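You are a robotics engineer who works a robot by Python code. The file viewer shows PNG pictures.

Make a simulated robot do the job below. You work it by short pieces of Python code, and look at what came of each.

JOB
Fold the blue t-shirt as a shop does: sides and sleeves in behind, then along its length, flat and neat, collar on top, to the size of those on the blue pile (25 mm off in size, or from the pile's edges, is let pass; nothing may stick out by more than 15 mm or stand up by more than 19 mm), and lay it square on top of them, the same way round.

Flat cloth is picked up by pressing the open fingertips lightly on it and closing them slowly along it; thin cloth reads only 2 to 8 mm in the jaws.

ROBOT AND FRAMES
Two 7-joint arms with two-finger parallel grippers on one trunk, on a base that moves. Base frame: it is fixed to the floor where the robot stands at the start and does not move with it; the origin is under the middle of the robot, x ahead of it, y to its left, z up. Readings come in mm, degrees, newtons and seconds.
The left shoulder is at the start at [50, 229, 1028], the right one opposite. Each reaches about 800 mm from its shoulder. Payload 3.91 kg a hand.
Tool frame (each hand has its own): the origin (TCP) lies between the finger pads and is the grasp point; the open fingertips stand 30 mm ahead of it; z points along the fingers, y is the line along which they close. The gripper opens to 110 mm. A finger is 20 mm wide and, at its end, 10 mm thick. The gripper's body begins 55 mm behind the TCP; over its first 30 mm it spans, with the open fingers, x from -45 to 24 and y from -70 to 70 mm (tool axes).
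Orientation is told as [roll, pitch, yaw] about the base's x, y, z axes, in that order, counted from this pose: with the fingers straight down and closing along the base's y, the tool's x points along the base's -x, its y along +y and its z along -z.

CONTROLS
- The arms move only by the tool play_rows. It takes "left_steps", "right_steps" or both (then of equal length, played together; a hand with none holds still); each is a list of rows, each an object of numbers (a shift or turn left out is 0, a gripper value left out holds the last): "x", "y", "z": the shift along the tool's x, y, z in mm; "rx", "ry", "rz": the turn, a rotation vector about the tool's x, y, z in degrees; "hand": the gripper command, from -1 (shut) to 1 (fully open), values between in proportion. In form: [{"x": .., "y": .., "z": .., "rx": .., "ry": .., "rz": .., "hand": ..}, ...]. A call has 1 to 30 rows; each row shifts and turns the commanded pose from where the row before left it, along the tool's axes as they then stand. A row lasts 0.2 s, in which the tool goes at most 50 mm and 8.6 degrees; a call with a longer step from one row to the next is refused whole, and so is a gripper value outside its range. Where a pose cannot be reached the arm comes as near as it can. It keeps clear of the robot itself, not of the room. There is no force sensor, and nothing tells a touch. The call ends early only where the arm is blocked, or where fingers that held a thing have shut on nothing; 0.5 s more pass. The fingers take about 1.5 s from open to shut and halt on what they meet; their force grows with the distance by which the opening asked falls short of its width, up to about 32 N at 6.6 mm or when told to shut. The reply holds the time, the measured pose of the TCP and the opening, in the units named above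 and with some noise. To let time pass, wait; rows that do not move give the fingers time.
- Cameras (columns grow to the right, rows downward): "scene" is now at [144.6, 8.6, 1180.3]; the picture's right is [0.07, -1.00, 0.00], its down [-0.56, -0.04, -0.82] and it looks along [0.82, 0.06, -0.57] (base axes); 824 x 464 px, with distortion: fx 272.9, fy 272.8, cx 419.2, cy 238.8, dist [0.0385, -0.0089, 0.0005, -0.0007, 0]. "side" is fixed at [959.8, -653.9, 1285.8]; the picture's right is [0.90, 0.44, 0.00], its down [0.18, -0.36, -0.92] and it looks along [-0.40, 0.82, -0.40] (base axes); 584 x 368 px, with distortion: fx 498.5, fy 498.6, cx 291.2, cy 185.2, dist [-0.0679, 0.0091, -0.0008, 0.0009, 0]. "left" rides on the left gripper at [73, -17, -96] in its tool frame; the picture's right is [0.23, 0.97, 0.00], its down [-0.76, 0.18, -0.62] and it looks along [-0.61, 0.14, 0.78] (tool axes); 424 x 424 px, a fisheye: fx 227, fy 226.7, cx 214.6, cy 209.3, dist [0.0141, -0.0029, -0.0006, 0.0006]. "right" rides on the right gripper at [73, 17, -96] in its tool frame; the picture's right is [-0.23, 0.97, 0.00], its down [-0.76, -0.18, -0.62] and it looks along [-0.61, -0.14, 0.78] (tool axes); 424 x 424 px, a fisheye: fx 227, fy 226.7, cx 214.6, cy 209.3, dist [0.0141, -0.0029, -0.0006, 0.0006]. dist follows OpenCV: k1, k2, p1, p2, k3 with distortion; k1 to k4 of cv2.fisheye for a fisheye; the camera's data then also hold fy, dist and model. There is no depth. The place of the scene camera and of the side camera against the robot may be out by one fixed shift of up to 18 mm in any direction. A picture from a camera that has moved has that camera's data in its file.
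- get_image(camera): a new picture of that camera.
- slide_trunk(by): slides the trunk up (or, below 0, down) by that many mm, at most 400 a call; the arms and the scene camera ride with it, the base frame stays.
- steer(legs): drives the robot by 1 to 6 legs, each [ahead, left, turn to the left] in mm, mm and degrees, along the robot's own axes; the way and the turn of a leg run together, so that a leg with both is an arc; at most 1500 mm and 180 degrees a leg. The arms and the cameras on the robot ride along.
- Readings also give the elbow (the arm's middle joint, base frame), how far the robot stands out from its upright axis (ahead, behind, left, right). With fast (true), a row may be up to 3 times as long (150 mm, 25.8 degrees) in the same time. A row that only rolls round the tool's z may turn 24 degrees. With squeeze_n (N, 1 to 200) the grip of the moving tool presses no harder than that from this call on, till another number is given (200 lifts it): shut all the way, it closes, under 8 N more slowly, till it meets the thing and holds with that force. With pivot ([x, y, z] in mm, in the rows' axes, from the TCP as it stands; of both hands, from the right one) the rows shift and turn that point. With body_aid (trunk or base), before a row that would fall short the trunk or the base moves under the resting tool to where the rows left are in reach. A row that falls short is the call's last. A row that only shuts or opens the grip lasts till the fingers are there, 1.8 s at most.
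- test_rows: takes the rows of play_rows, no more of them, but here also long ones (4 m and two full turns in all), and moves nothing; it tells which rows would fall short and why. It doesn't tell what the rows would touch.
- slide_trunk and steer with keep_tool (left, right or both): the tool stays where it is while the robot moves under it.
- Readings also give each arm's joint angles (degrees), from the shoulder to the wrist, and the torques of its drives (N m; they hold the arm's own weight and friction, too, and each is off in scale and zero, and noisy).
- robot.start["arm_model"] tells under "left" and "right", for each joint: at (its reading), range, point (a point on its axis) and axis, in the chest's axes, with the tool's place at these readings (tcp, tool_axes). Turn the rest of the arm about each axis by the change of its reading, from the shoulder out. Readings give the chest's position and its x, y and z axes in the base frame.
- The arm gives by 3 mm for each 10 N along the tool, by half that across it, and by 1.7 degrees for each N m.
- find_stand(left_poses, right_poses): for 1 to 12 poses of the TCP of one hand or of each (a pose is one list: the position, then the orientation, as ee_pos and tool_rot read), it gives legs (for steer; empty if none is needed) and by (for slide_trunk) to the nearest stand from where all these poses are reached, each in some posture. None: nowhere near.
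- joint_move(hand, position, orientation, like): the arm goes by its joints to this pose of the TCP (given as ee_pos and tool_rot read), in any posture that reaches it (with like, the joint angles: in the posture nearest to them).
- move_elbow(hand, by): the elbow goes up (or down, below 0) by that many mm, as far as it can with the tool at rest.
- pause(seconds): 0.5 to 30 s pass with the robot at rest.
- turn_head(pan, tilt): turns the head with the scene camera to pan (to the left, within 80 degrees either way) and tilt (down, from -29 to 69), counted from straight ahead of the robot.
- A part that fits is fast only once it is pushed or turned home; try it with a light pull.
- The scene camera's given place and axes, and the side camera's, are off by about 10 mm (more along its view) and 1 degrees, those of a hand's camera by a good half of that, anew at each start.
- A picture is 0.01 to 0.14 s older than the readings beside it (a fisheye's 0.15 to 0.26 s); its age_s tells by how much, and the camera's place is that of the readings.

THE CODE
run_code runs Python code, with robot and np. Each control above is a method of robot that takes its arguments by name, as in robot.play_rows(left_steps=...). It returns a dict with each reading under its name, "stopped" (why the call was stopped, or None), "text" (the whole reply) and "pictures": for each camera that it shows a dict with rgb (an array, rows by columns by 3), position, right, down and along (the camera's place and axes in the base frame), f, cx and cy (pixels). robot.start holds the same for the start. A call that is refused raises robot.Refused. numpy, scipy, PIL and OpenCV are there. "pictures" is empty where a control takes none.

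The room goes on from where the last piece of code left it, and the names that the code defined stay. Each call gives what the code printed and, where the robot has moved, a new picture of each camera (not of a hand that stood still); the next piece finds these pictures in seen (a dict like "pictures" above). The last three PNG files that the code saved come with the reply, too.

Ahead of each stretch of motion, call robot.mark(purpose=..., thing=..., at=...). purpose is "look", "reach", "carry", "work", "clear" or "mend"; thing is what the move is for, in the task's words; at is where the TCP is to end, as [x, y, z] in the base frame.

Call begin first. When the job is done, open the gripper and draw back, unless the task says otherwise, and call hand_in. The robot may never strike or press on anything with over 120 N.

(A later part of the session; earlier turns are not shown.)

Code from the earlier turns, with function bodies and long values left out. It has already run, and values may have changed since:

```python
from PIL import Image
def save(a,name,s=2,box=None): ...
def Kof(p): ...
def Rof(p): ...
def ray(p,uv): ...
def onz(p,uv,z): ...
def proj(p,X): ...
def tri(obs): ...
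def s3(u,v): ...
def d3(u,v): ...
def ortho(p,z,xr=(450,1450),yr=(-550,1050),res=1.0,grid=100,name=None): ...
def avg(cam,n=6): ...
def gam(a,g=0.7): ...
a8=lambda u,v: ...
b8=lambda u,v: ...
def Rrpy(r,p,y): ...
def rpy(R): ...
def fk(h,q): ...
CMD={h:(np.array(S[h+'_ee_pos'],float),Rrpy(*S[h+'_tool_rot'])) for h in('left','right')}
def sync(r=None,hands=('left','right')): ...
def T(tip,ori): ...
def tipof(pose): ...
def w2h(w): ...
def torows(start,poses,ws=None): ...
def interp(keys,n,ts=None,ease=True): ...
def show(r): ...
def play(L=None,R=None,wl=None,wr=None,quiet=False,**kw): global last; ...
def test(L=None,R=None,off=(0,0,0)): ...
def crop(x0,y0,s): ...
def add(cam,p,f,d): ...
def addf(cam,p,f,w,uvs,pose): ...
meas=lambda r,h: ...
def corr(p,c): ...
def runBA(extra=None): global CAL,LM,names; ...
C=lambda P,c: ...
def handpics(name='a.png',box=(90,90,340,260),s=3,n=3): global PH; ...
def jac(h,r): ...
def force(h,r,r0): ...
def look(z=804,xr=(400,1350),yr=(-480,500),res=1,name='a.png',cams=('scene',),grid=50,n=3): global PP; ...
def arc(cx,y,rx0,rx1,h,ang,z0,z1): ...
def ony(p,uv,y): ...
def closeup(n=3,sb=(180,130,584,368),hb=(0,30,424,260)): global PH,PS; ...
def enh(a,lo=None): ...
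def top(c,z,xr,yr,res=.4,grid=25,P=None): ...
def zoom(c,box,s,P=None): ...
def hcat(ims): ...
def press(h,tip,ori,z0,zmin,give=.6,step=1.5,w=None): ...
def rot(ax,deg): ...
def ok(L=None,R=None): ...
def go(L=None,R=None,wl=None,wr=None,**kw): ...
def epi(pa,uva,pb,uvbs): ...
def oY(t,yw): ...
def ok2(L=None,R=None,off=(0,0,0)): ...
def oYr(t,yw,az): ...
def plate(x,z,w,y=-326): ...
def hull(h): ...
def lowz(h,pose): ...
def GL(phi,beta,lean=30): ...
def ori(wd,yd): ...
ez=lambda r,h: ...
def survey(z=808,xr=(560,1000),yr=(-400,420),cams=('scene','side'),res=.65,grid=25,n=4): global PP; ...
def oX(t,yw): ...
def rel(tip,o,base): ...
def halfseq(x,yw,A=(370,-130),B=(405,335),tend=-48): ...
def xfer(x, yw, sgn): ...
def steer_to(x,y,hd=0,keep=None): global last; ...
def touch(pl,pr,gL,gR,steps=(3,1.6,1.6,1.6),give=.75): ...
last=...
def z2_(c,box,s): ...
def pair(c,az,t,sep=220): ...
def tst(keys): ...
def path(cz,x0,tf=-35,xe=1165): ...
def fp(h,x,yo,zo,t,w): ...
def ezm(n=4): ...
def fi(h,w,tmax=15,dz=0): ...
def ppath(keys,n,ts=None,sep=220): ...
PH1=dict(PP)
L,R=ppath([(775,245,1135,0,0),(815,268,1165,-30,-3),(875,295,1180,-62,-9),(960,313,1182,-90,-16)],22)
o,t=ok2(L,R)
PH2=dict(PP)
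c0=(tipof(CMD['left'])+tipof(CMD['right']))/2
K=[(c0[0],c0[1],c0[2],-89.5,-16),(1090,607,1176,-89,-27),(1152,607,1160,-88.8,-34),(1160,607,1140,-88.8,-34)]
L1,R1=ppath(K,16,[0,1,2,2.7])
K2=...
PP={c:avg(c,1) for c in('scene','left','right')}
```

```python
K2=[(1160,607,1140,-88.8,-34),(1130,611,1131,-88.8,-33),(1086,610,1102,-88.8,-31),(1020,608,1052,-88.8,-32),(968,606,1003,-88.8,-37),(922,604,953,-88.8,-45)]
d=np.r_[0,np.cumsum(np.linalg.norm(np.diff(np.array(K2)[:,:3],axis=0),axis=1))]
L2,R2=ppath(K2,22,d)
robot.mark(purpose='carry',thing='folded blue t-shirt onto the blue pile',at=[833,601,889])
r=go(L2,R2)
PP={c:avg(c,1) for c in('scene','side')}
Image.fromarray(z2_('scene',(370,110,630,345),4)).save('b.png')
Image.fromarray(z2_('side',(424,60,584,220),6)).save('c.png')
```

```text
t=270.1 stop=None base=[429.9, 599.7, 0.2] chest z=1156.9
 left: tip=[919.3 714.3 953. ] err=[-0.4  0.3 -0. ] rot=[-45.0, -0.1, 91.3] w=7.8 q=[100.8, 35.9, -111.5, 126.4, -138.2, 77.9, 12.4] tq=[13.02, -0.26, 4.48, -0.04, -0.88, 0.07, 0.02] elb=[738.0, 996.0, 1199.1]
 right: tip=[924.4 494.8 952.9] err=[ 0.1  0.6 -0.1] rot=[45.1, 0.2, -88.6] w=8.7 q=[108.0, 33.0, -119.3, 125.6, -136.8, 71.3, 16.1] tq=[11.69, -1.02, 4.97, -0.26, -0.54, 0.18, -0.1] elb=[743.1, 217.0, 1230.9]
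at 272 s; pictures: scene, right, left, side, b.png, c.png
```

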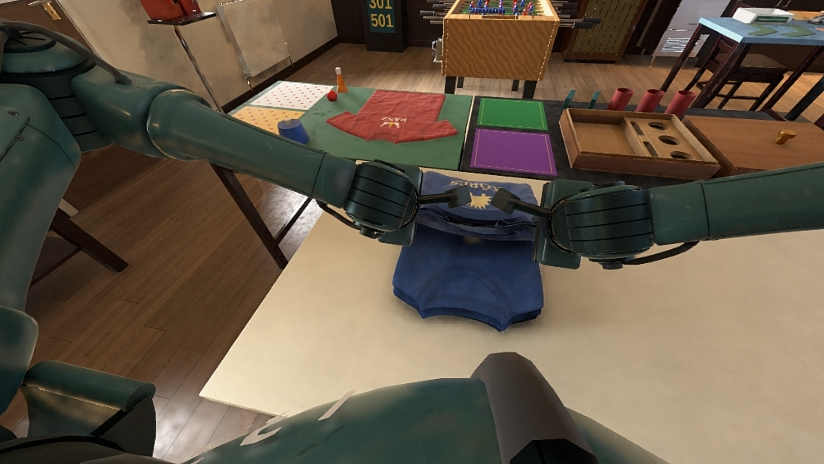

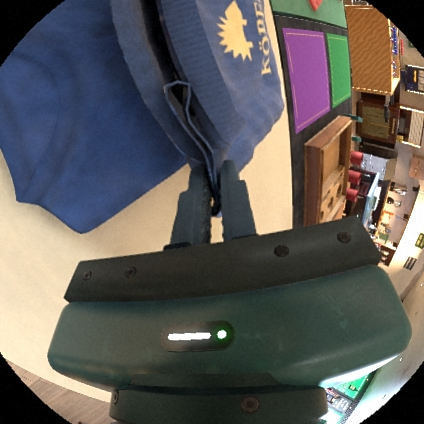

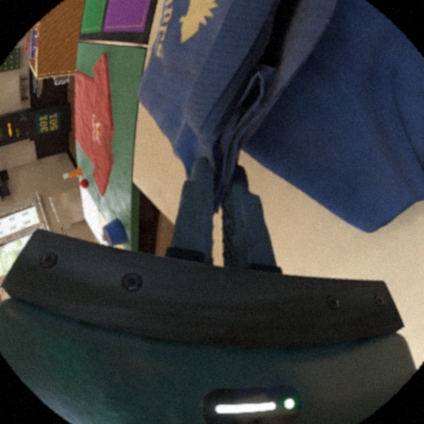

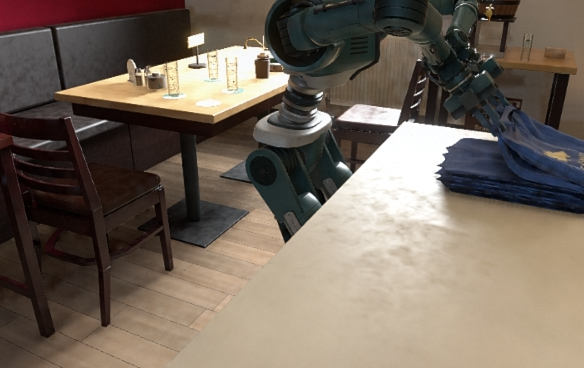

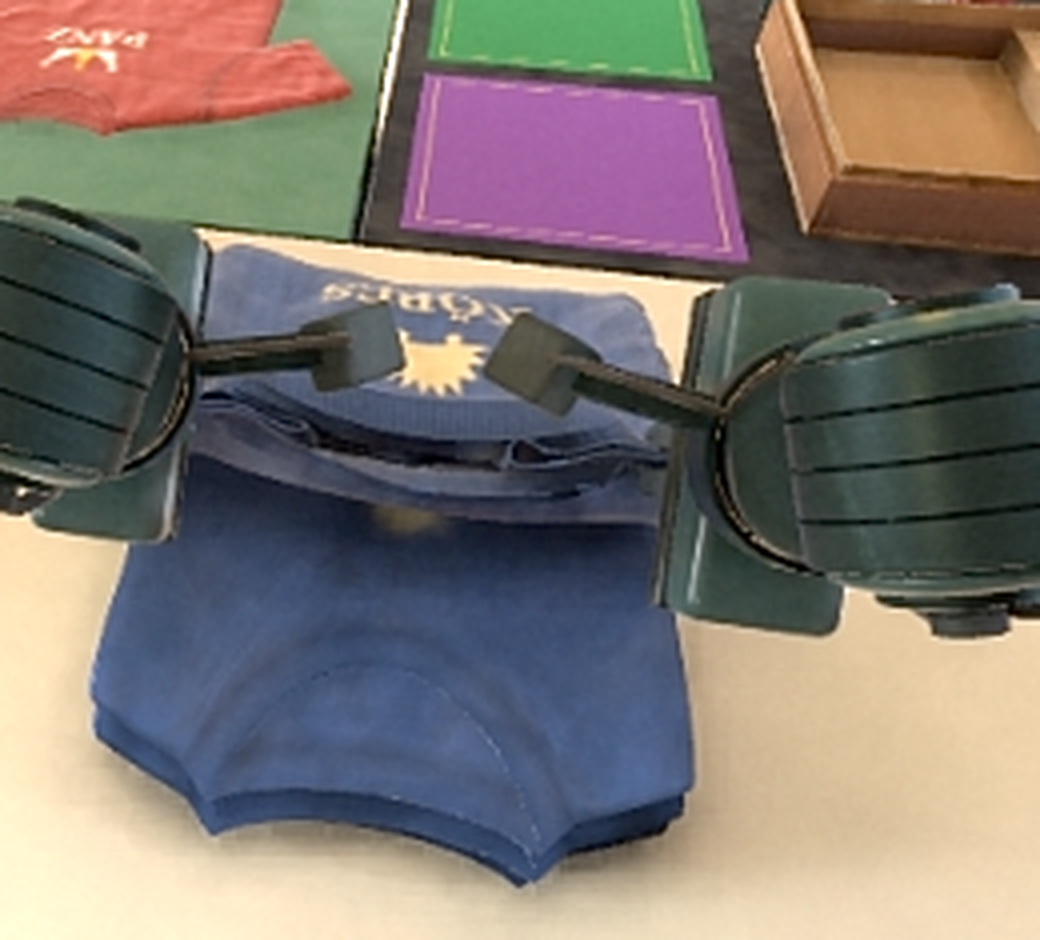

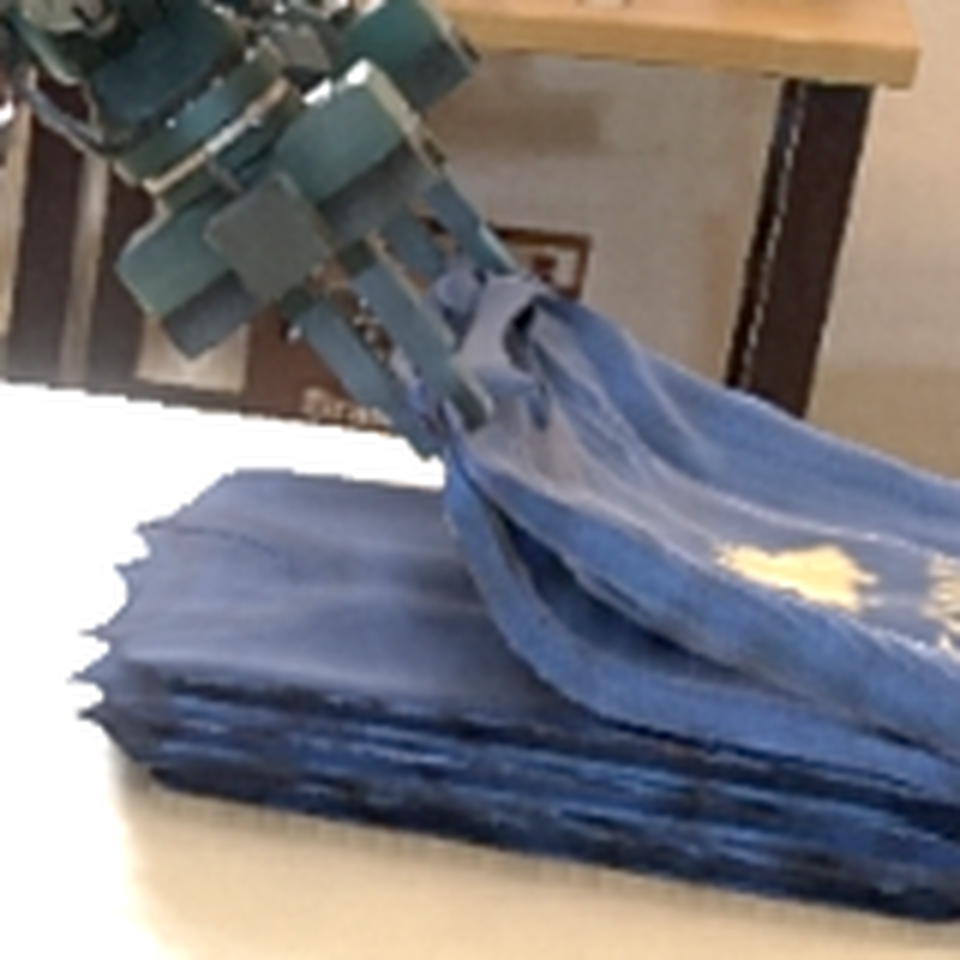

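```python
PP={c:dict(seen[c]) for c in seen}; print(list(PP)); PH3=dict(PP)
Image.fromarray(hcat([top(c,875,(900,1250),(430,790),.6,25) for c in('scene','left','right')])).save('a.png')
Image.fromarray(hcat([z2_('left',(120,0,300,200),5),z2_('right',(160,0,340,200),5)])).save('b.png')
show(last)
```

```text
['scene', 'right', 'left', 'side']
t=270.1 stop=None base=[429.9, 599.7, 0.2] chest z=1156.9
 left: tip=[919.3 714.3 953. ] err=[-0.4  0.3 -0. ] rot=[-45.0, -0.1, 91.3] w=7.8 q=[100.8, 35.9, -111.5, 126.4, -138.2, 77.9, 12.4] tq=[13.02, -0.26, 4.48, -0.04, -0.88, 0.07, 0.02] elb=[738.0, 996.0, 1199.1]
 right: tip=[924.4 494.8 952.9] err=[ 0.1  0.6 -0.1] rot=[45.1, 0.2, -88.6] w=8.7 q=[108.0, 33.0, -119.3, 125.6, -136.8, 71.3, 16.1] tq=[11.69, -1.02, 4.97, -0.26, -0.54, 0.18, -0.1] elb=[743.1, 217.0, 1230.9]
at 272 s; pictures: a.png, b.png
```

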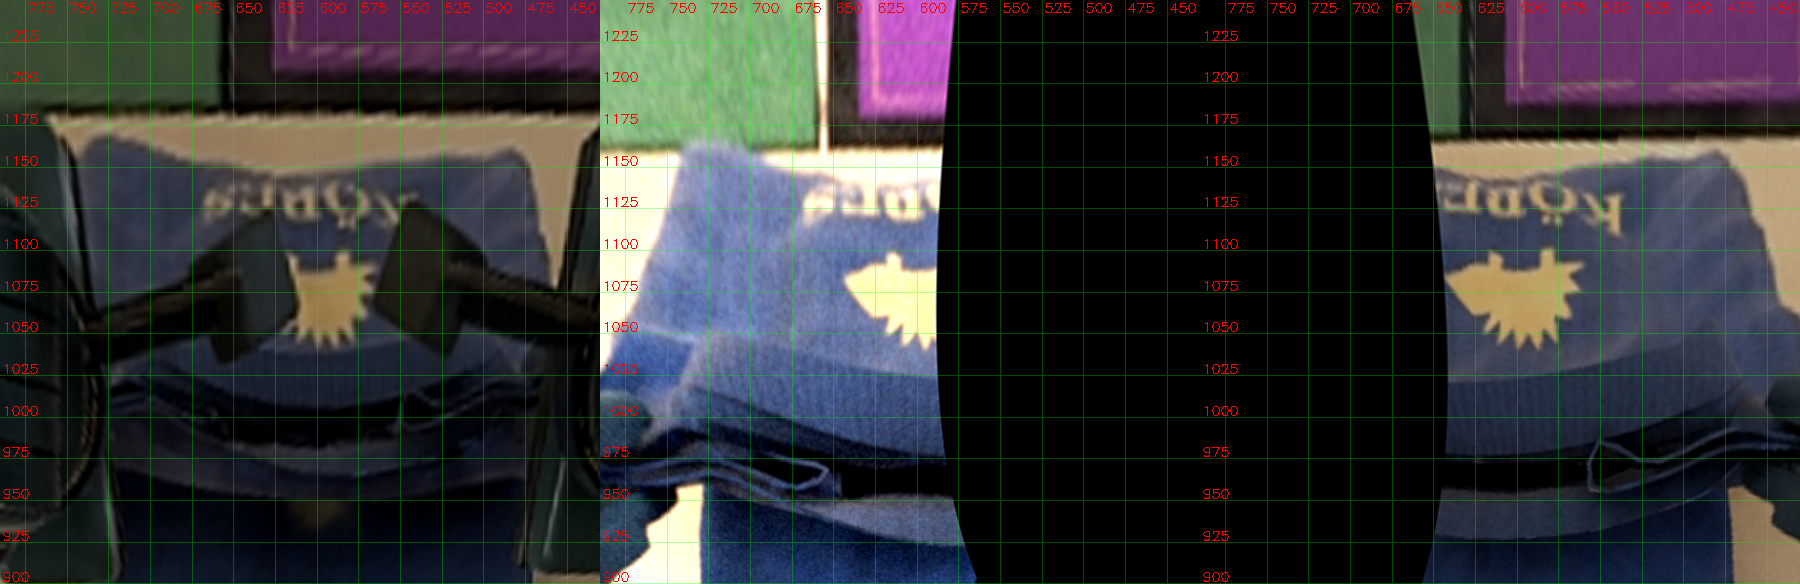

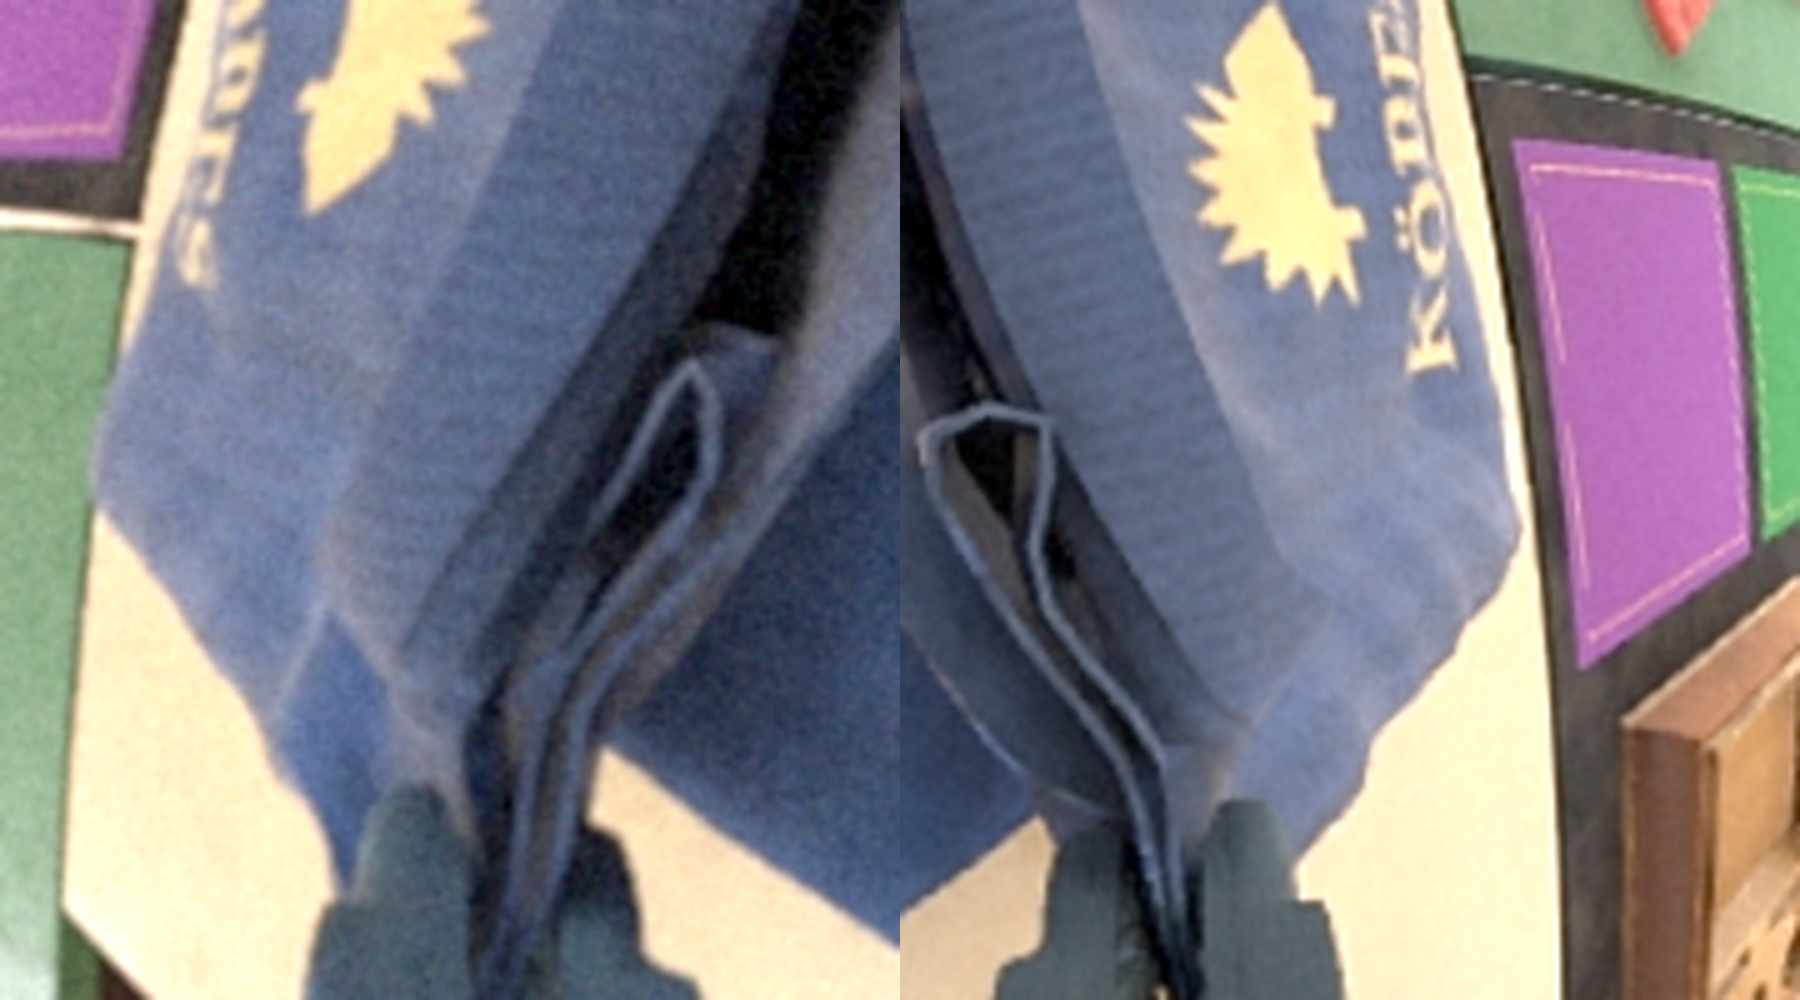

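```python
K3=[(922,604,953,-88.8,-45),(888,602.5,908,-88.8,-52),(860,601.5,874,-88.8,-57)]
L3,R3=ppath(K3,12)
robot.mark(purpose='carry',thing='folded blue t-shirt onto the blue pile',at=[835,601,890])
r=go(L3,R3)
PP={c:avg(c,1) for c in('scene','side','left','right')}
Image.fromarray(hcat([top(c,875,(750,1220),(430,790),.6,25) for c in('scene','left','right')])).save('a.png')
Image.fromarray(z2_('scene',(360,140,600,345),5)).save('b.png')
Image.fromarray(z2_('side',(414,80,584,220),7)).save('c.png')
```

```text
t=276.3 stop=None base=[429.9, 599.7, 0.2] chest z=1155.7
 left: tip=[858.3 711.5 874. ] err=[ 0.6  0.1 -0. ] rot=[-57.0, 0.0, 91.2] w=7.8 q=[99.3, 17.8, -139.0, 133.1, -163.7, 90.7, 48.9] tq=[10.9, 0.13, 3.09, 1.67, -0.57, 0.51, 0.03] elb=[777.0, 912.0, 1189.1]
 right: tip=[863.  491.6 873.6] err=[ 0.7  0.  -0.4] rot=[57.1, 0.0, -88.7] w=8.7 q=[102.8, 15.0, -142.8, 133.0, -163.9, 87.5, 52.4] tq=[10.23, 0.04, 3.07, 1.66, -0.25, 0.55, -0.1] elb=[782.0, 303.0, 1207.0]
at 279 s; pictures: scene, right, left, side, a.png, b.png, c.png
```

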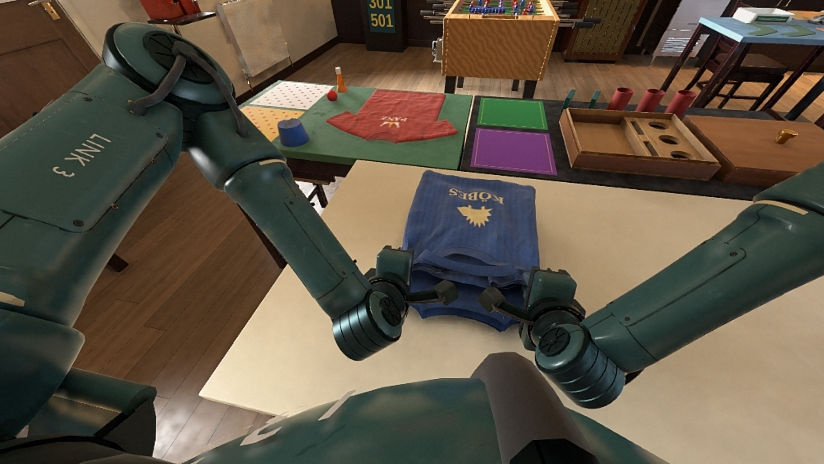

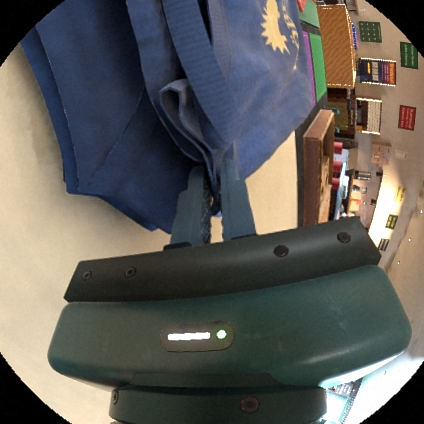

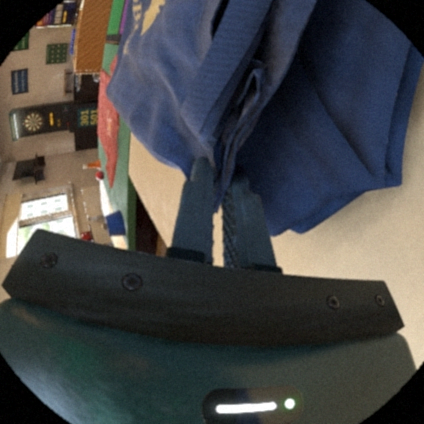

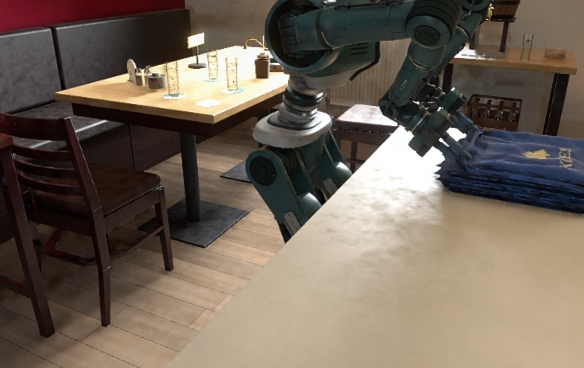

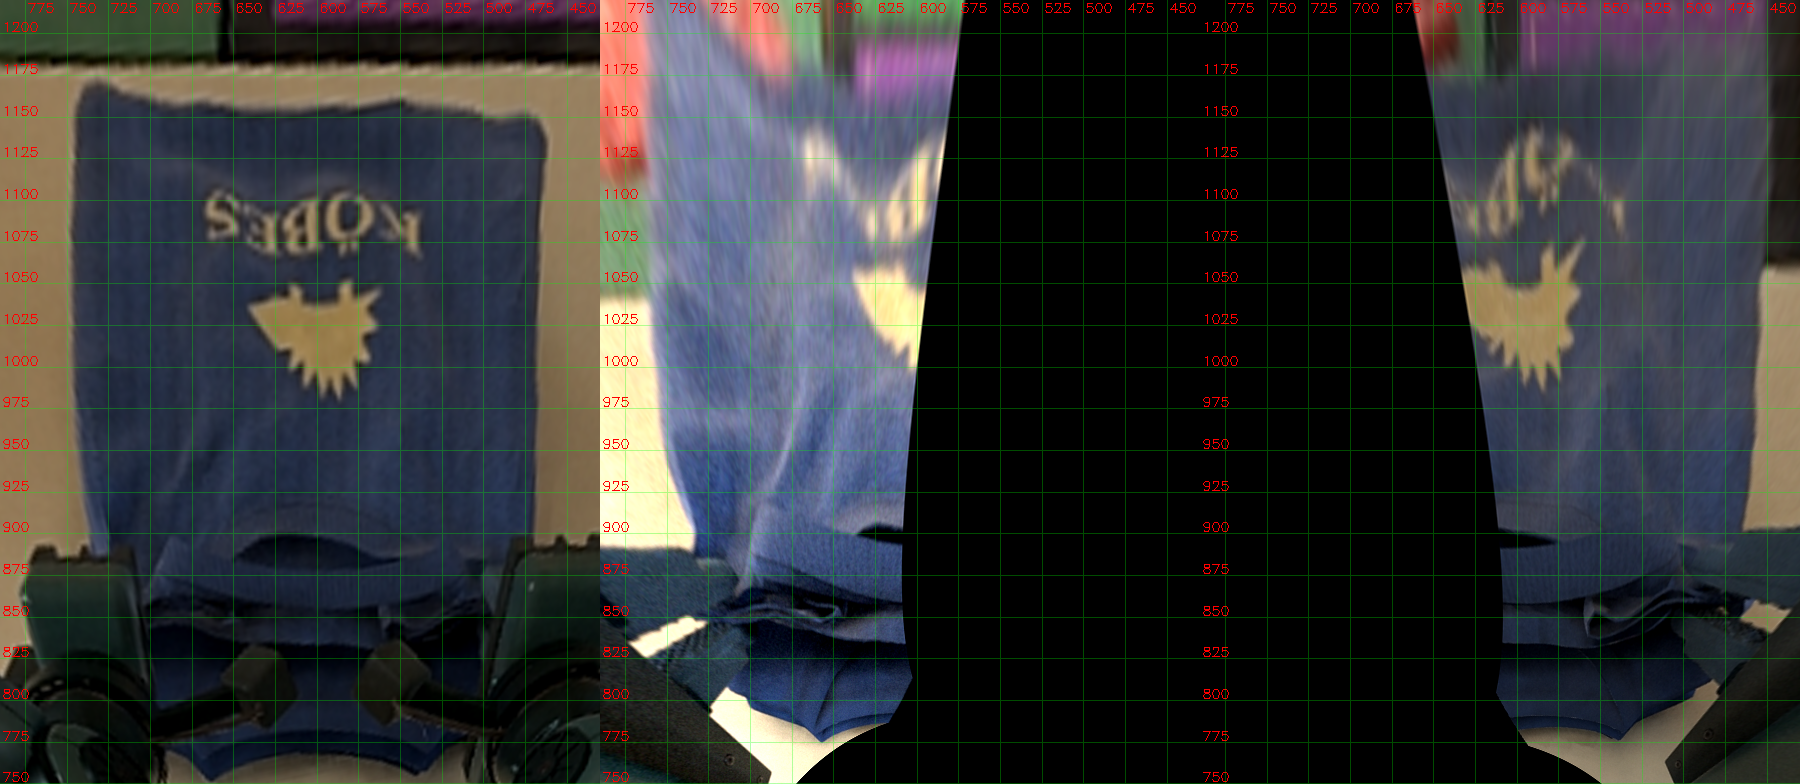

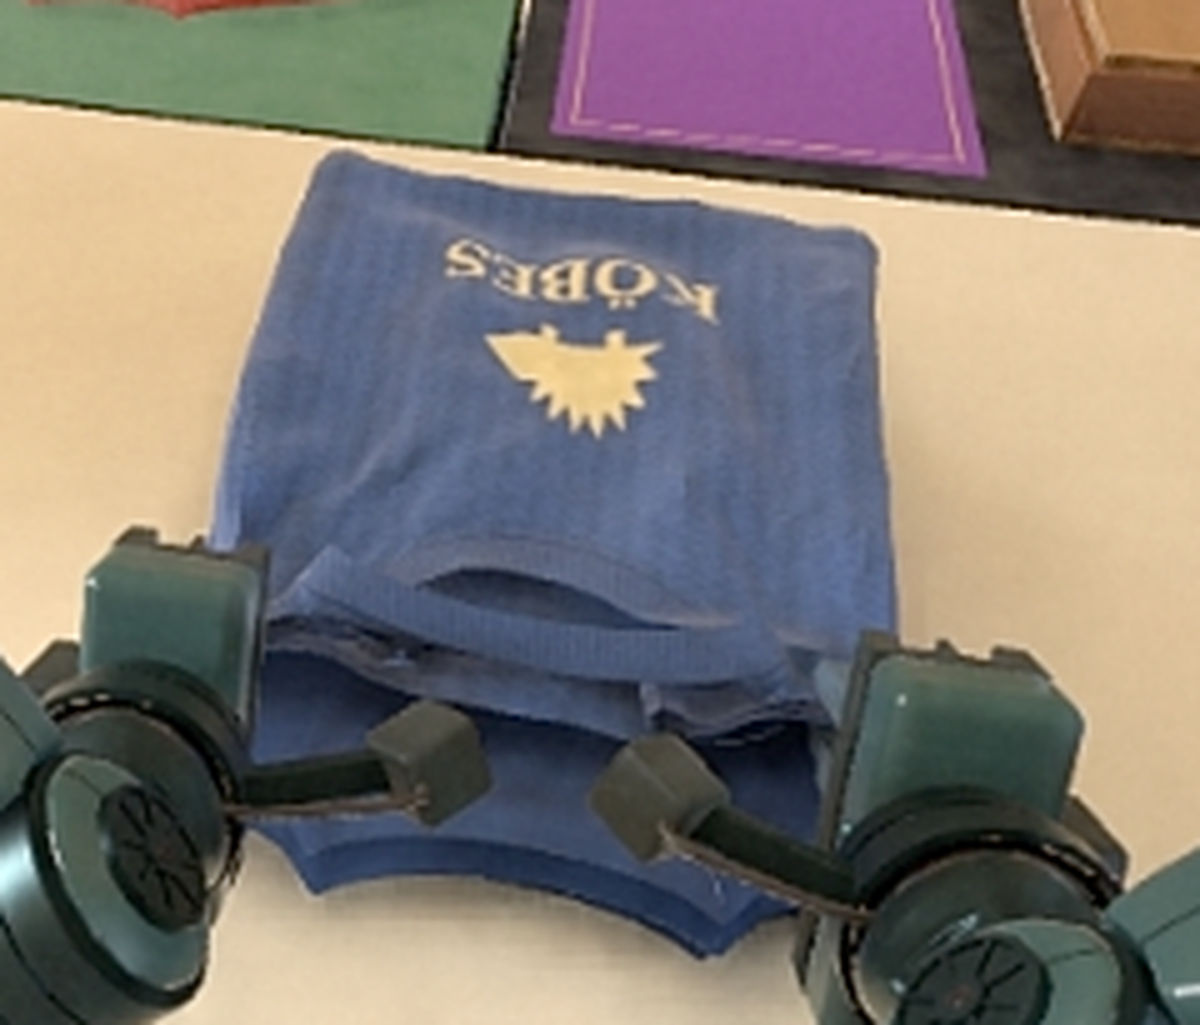

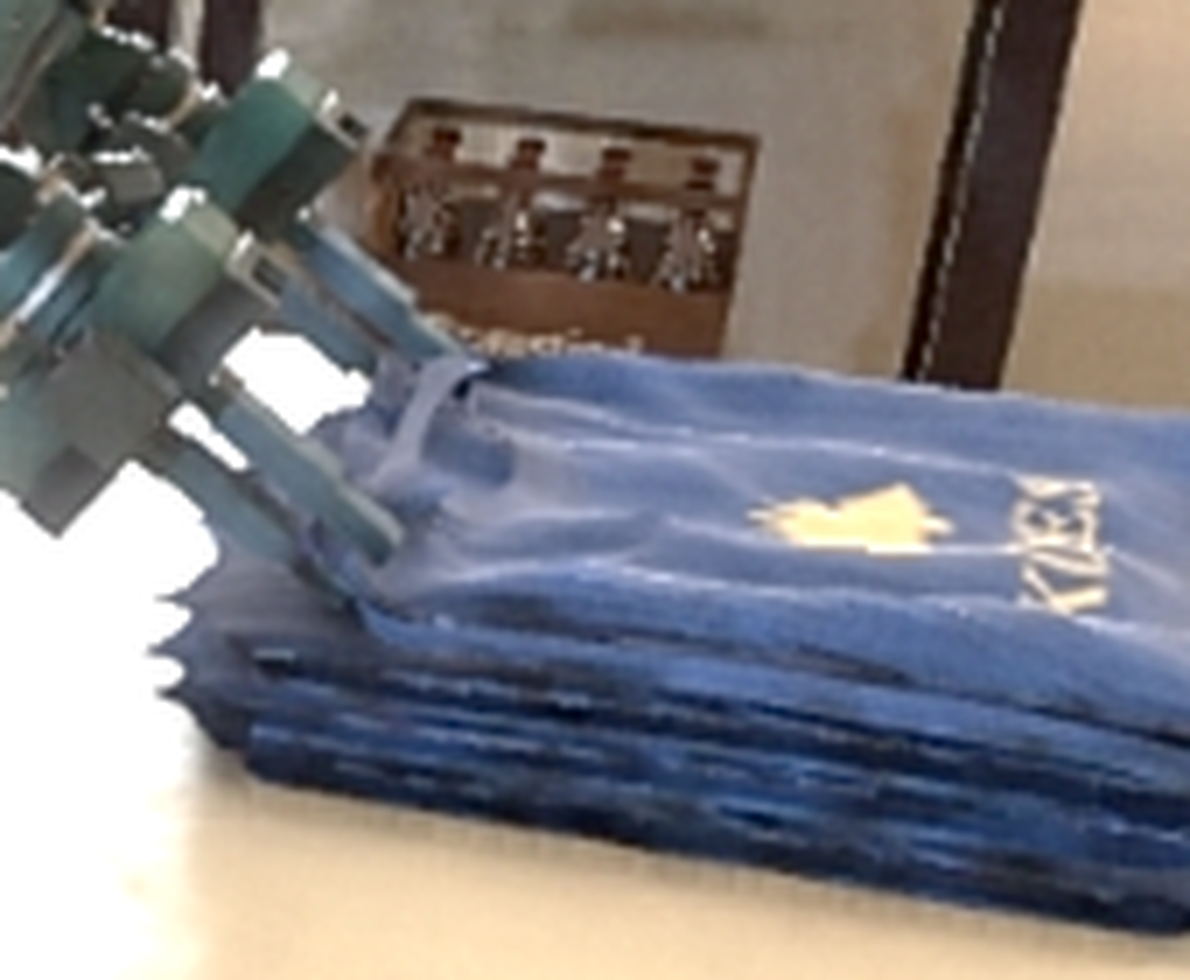

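```python
PH4=dict(PP)
Image.fromarray(hcat([z2_('left',(80,0,230,200),6),z2_('right',(200,0,350,200),6)])).save('a.png')
for c in PP: print(c,C(PP,c)['position'])
cs=crop(360,140,5); cd=crop(414,80,7)
print('nose',tri([(C(PP,'scene'),cs(487,337)),(C(PP,'side'),cd(905,484))]))
print('spike',tri([(C(PP,'scene'),cs(598,437)),(C(PP,'side'),cd(750,518))]))
print('K',tri([(C(PP,'scene'),cs(716,320)),(C(PP,'side'),cd(1025,607))]))
# pile reference from the earlier pictures
print('pile neck R',tri([(C(PH2,'scene'),crop(370,10,4)(538,1255)),(C(PH2,'side'),crop(424,0,6)(80,993))]))
```

```text
scene [ 552.76860986  622.42800302 1294.84353704]
side [ 969.88729068 -661.70881724 1290.79645803]
left [770.17823893 643.76421491 955.32781602]
right [757.76119035 566.28524507 963.83953203]
nose (array([1023.9,  639.9,  884.7]), [0.4, 0.4])
spike (array([975.1, 586.8, 880.7]), [0.2, 0.2])
K (array([1062.4,  538.9,  880.2]), [0.5, 0.5])
pile neck R (array([789.5, 526. , 839. ]), [0.5, 0.5])
at 279 s; pictures: a.png
```

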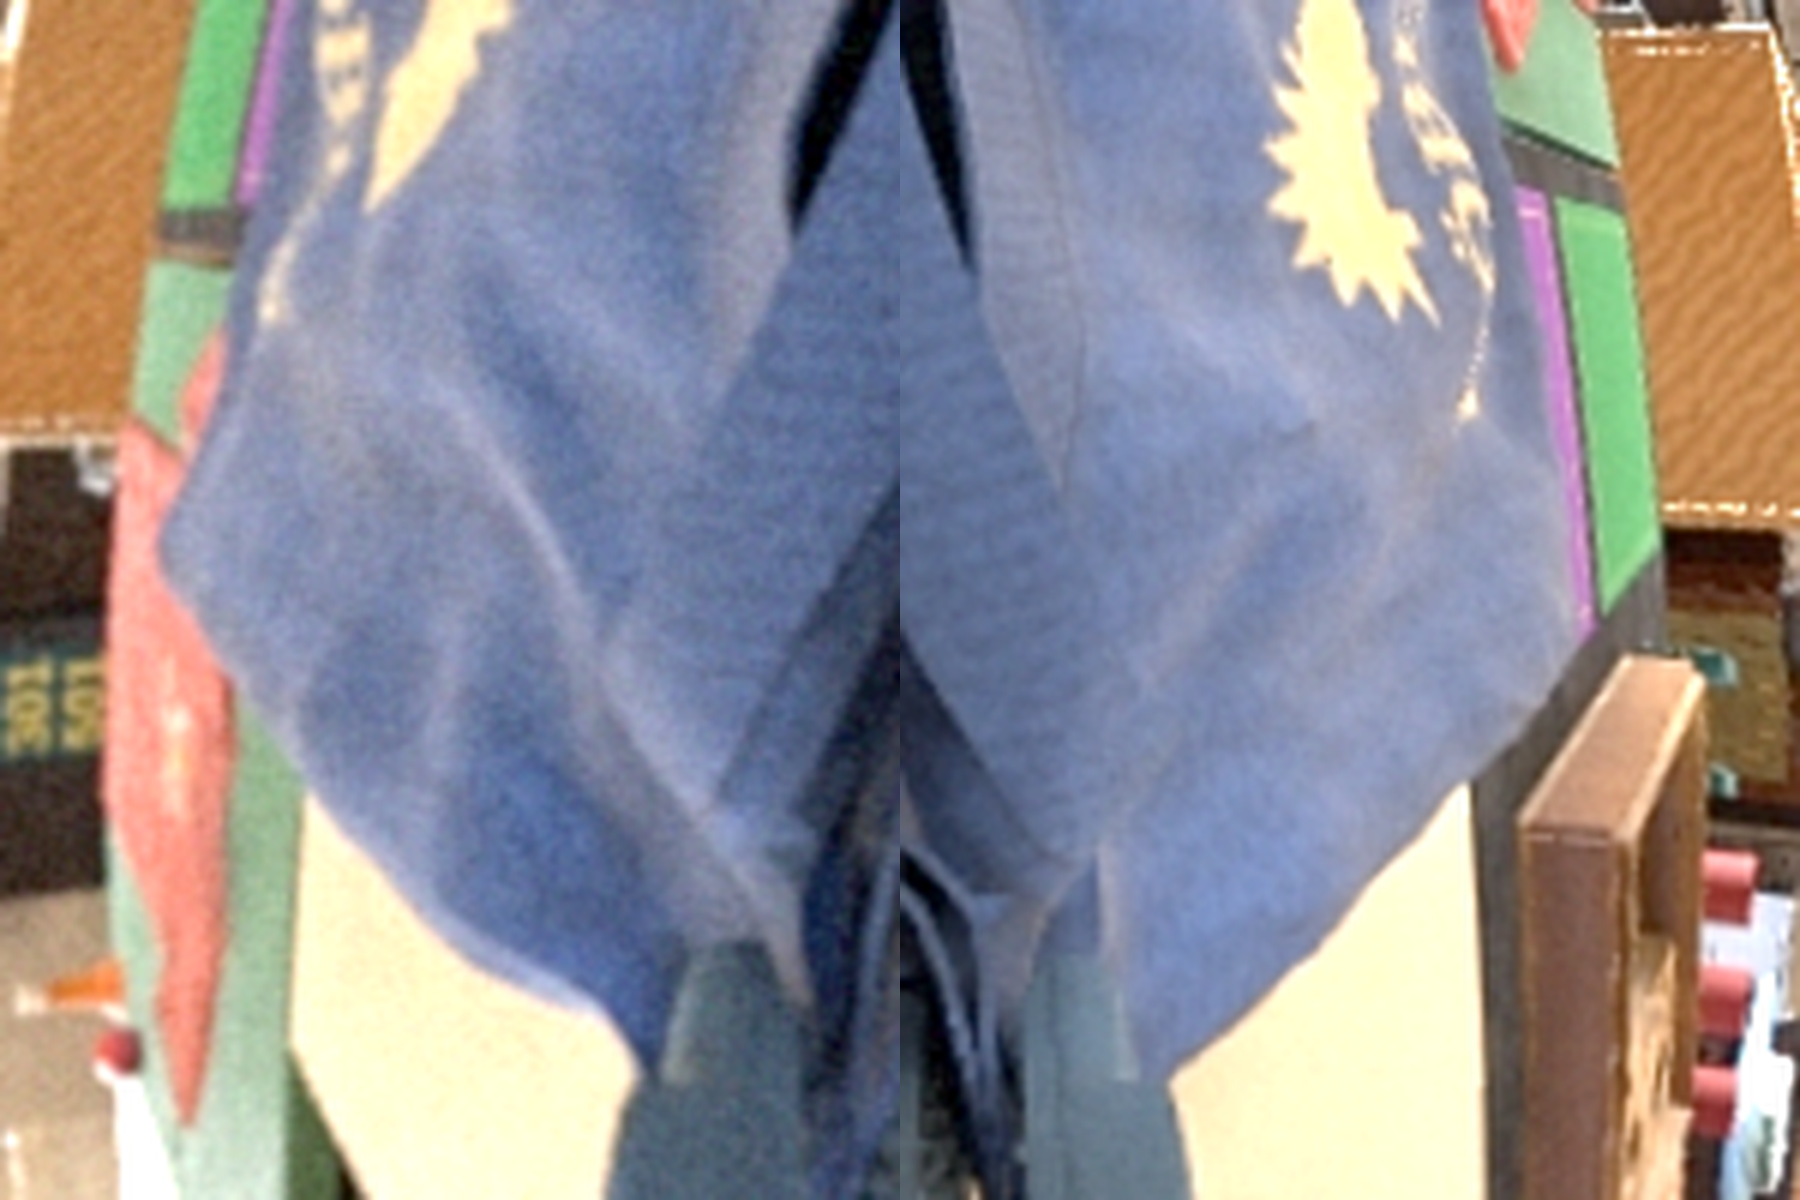

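```python
cl=crop(80,0,6); crr=crop(200,0,6)
S=C(PP,'scene'); HL=C(PP,'left'); HR=C(PP,'right')
print('far left corner',tri([(S,cs(340,150)),(HL,cl(160,545))]))
print('far right corner',tri([(S,cs(868,235)),(HR,crr(1585-900,640))]))
print('far mid',tri([(S,cs(560,192)),(HL,cl(250,200))]),tri([(S,cs(690,200)),(HR,crr(1525-900,230))]))
print('nose L',tri([(S,cs(487,337)),(HL,cl(370,210)),(C(PP,'side'),cd(905,484))]))
print('front neck',tri([(S,cs(520,570)),(C(PP,'side'),cd(515,462))]))
# pile's far edge from the two earlier stands
for P_,nm in((PH1,'first'),):
    print(nm,onz(C(P_,'scene'),[crop(240,150,7)(590,122),crop(240,150,7)(900,152),crop(240,150,7)(1205,178)],850).round())
print('pile far corners',tri([(C(PH1,'scene'),crop(240,150,7)(580,126)),(C(PH4,'scene'),crop(370,10,4)(212,708))]),tri([(C(PH1,'scene'),crop(240,150,7)(1215,184)),(C(PH4,'scene'),crop(370,10,4)(630,750))]))
p=C(PH1,'right'); save(gam(PH1['right']['rgb'],.8),'a.png',6,box=(304,20,424,200))
```

```text
far left corner (array([1144. ,  730.2,  892.7]), [0.1, 0.1])
far right corner (array([1121.7,  472.7,  892.8]), [0.2, 0.2])
far mid (array([1148.4,  626.8,  879.7]), [9.9, 9.9]) (array([1128.1,  568.6,  891.6]), [14.2, 14.2])
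nose L (array([1023.9,  639.4,  884.2]), [0.9, 1.1, 0.4])
front neck (array([894.8, 611.5, 881. ]), [0.8, 0.8])
first [[1130.  740.  850.]
 [1135.  609.  850.]
 [1140.  484.  850.]]
pile far corners (array([1121.7,  738.8,  854.2]), [0.2, 0.2]) (array([1125.3,  476.4,  858.1]), [0.3, 0.3])
at 279 s; pictures: a.png
```

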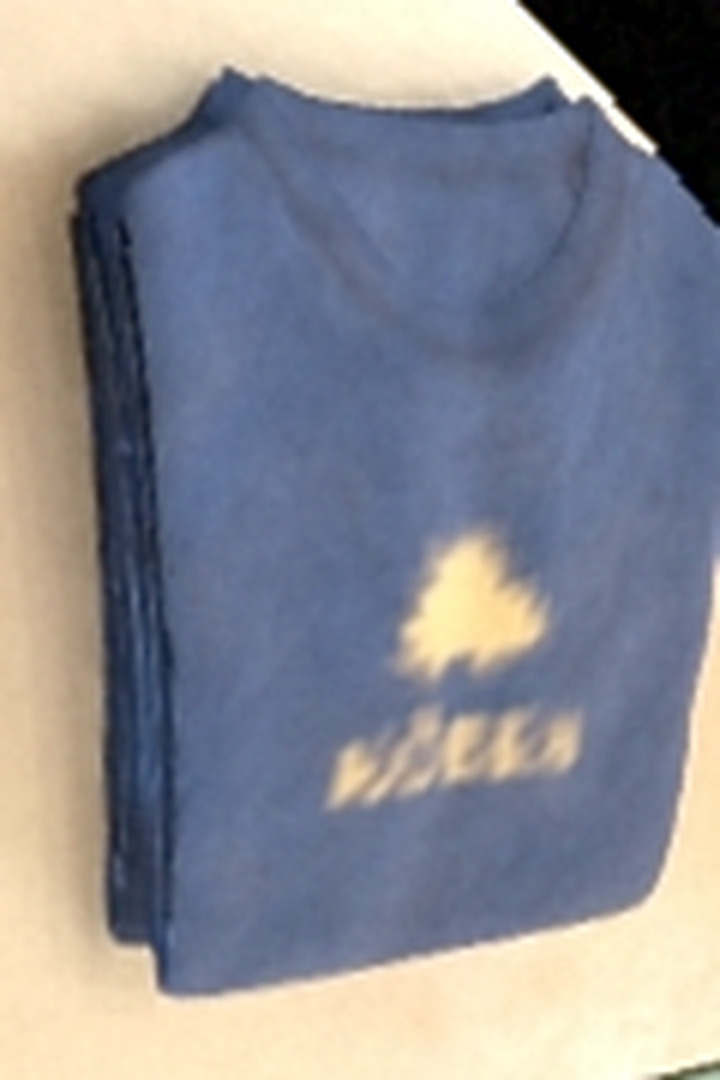

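```python
def two(xl,xr,z,t,yl=711.3,yr=491.5,az=-88.2):
    Z=rot([0,0,1],az); return T((xl,yl,z),Z@oX(t,180)),T((xr,yr,z),Z@oX(t,0))
for ts_ in ((57,57,57,50),(55,53,50,42),(53,50,45,38),(52,47,42,35)):
    ks=[two(836,846,871,ts_[0]),two(815,825,869,ts_[1]),two(785,795,868,ts_[2]),two(775,785,900,ts_[3])]
    o,t=ok2([k[0] for k in ks],[k[1] for k in ks]); print(ts_,o,t[:420])
```

```text
(57, 57, 57, 50) False left hand would fall short: row 4 (row 4: joint 4 at its end (1 is at the shoulder); short by 22.0 mm and 4.0 degrees; the last pose is in reach with the trunk moved by 50.0 mm; with body_aid the robot looks for a place from which the rows are in reach)
right hand would fall short: row 4 (row 4: joint 4 at its end (1 is at the shoulder); short by 20.0 mm and 4.0 degrees; the last pose is in reach with the trunk moved
(55, 53, 50, 42) False left hand would fall short: row 4 (row 4: joint 4 at its end (1 is at the shoulder); short by 25.0 mm and 5.0 degrees; the last pose is in reach with the trunk moved by 50.0 mm; with body_aid the robot looks for a place from which the rows are in reach)
right hand would fall short: row 4 (row 4: joint 4 at its end (1 is at the shoulder); short by 22.0 mm and 5.0 degrees; the last pose is in reach with the trunk moved
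(53, 50, 45, 38) False left hand would fall short: row 4 (row 4: joint 4 at its end (1 is at the shoulder); short by 24.0 mm and 5.0 degrees; the last pose is in reach with the trunk moved by 50.0 mm; with body_aid the robot looks for a place from which the rows are in reach)
right hand would fall short: row 4 (row 4: joint 4 at its end (1 is at the shoulder); short by 17.0 mm and 3.0 degrees; the last pose is in reach with the trunk moved
(52, 47, 42, 35) False left hand would fall short: row 4 (row 4: joint 4 at its end (1 is at the shoulder); short by 18.0 mm and 3.0 degrees; the last pose is in reach with the trunk moved by 50.0 mm; with body_aid the robot looks for a place from which the rows are in reach)
at 285 s; pictures: scene, side
```

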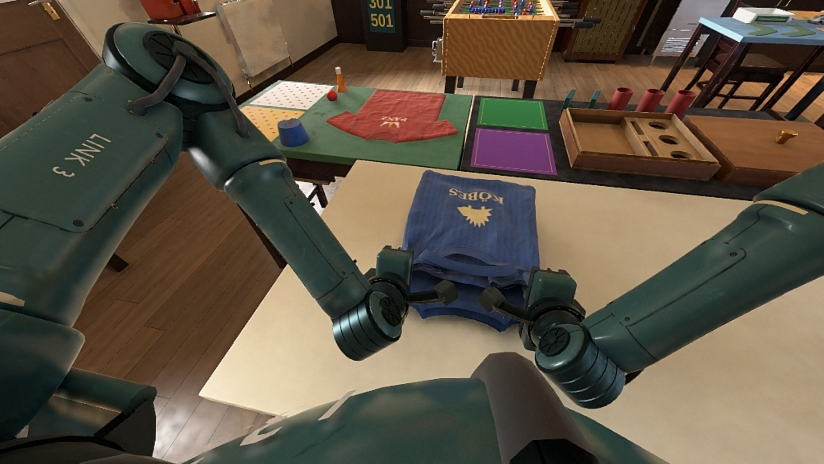

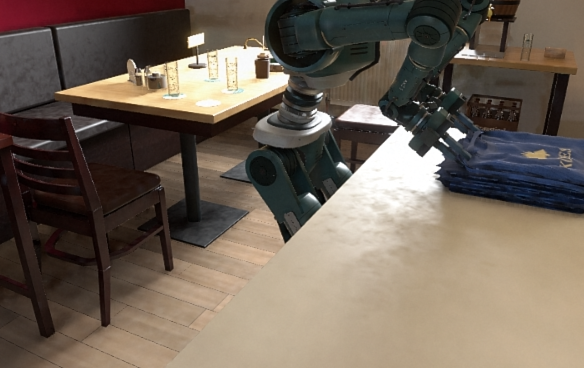

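```python
robot.mark(purpose='carry',thing='folded blue t-shirt square on the blue pile',at=[816,601,883])
l,rr=two(836,846,867,57)
r=go(interp([CMD['left'],l],7),interp([CMD['right'],rr],7))
def look(n=1):
    global PP
    PP={c:avg(c,n) for c in('scene','side','left','right')}
    Image.fromarray(hcat([z2_('left',(60,0,360,260),3),z2_('right',(70,0,370,260),3)])).save('a.png')
    Image.fromarray(z2_('scene',(360,140,600,345),5)).save('b.png')
    Image.fromarray(z2_('side',(404,90,584,220),7)).save('c.png')
look()
```

```text
t=288.3 stop=None base=[429.9, 599.7, 0.2] chest z=1155.8
 left: tip=[835.6 711.4 867.1] err=[-0.4  0.2  0.2] rot=[-56.8, 0.1, 91.6] w=7.8 q=[97.0, 15.5, -139.9, 135.3, -164.1, 95.5, 51.9] tq=[10.34, -0.02, 2.65, 2.37, -0.57, 0.56, 0.1] elb=[780.9, 899.9, 1177.0]
 right: tip=[846.8 491.5 866.9] err=[ 0.7 -0.1 -0.1] rot=[57.1, 0.1, -88.1] w=8.7 q=[103.3, 10.4, -146.4, 134.7, -163.9, 89.4, 58.3] tq=[10.2, -0.56, 2.24, 1.93, -0.22, 0.62, -0.04] elb=[785.2, 327.0, 1209.9]
at 291 s; pictures: scene, right, left, side, a.png, b.png, c.png
```

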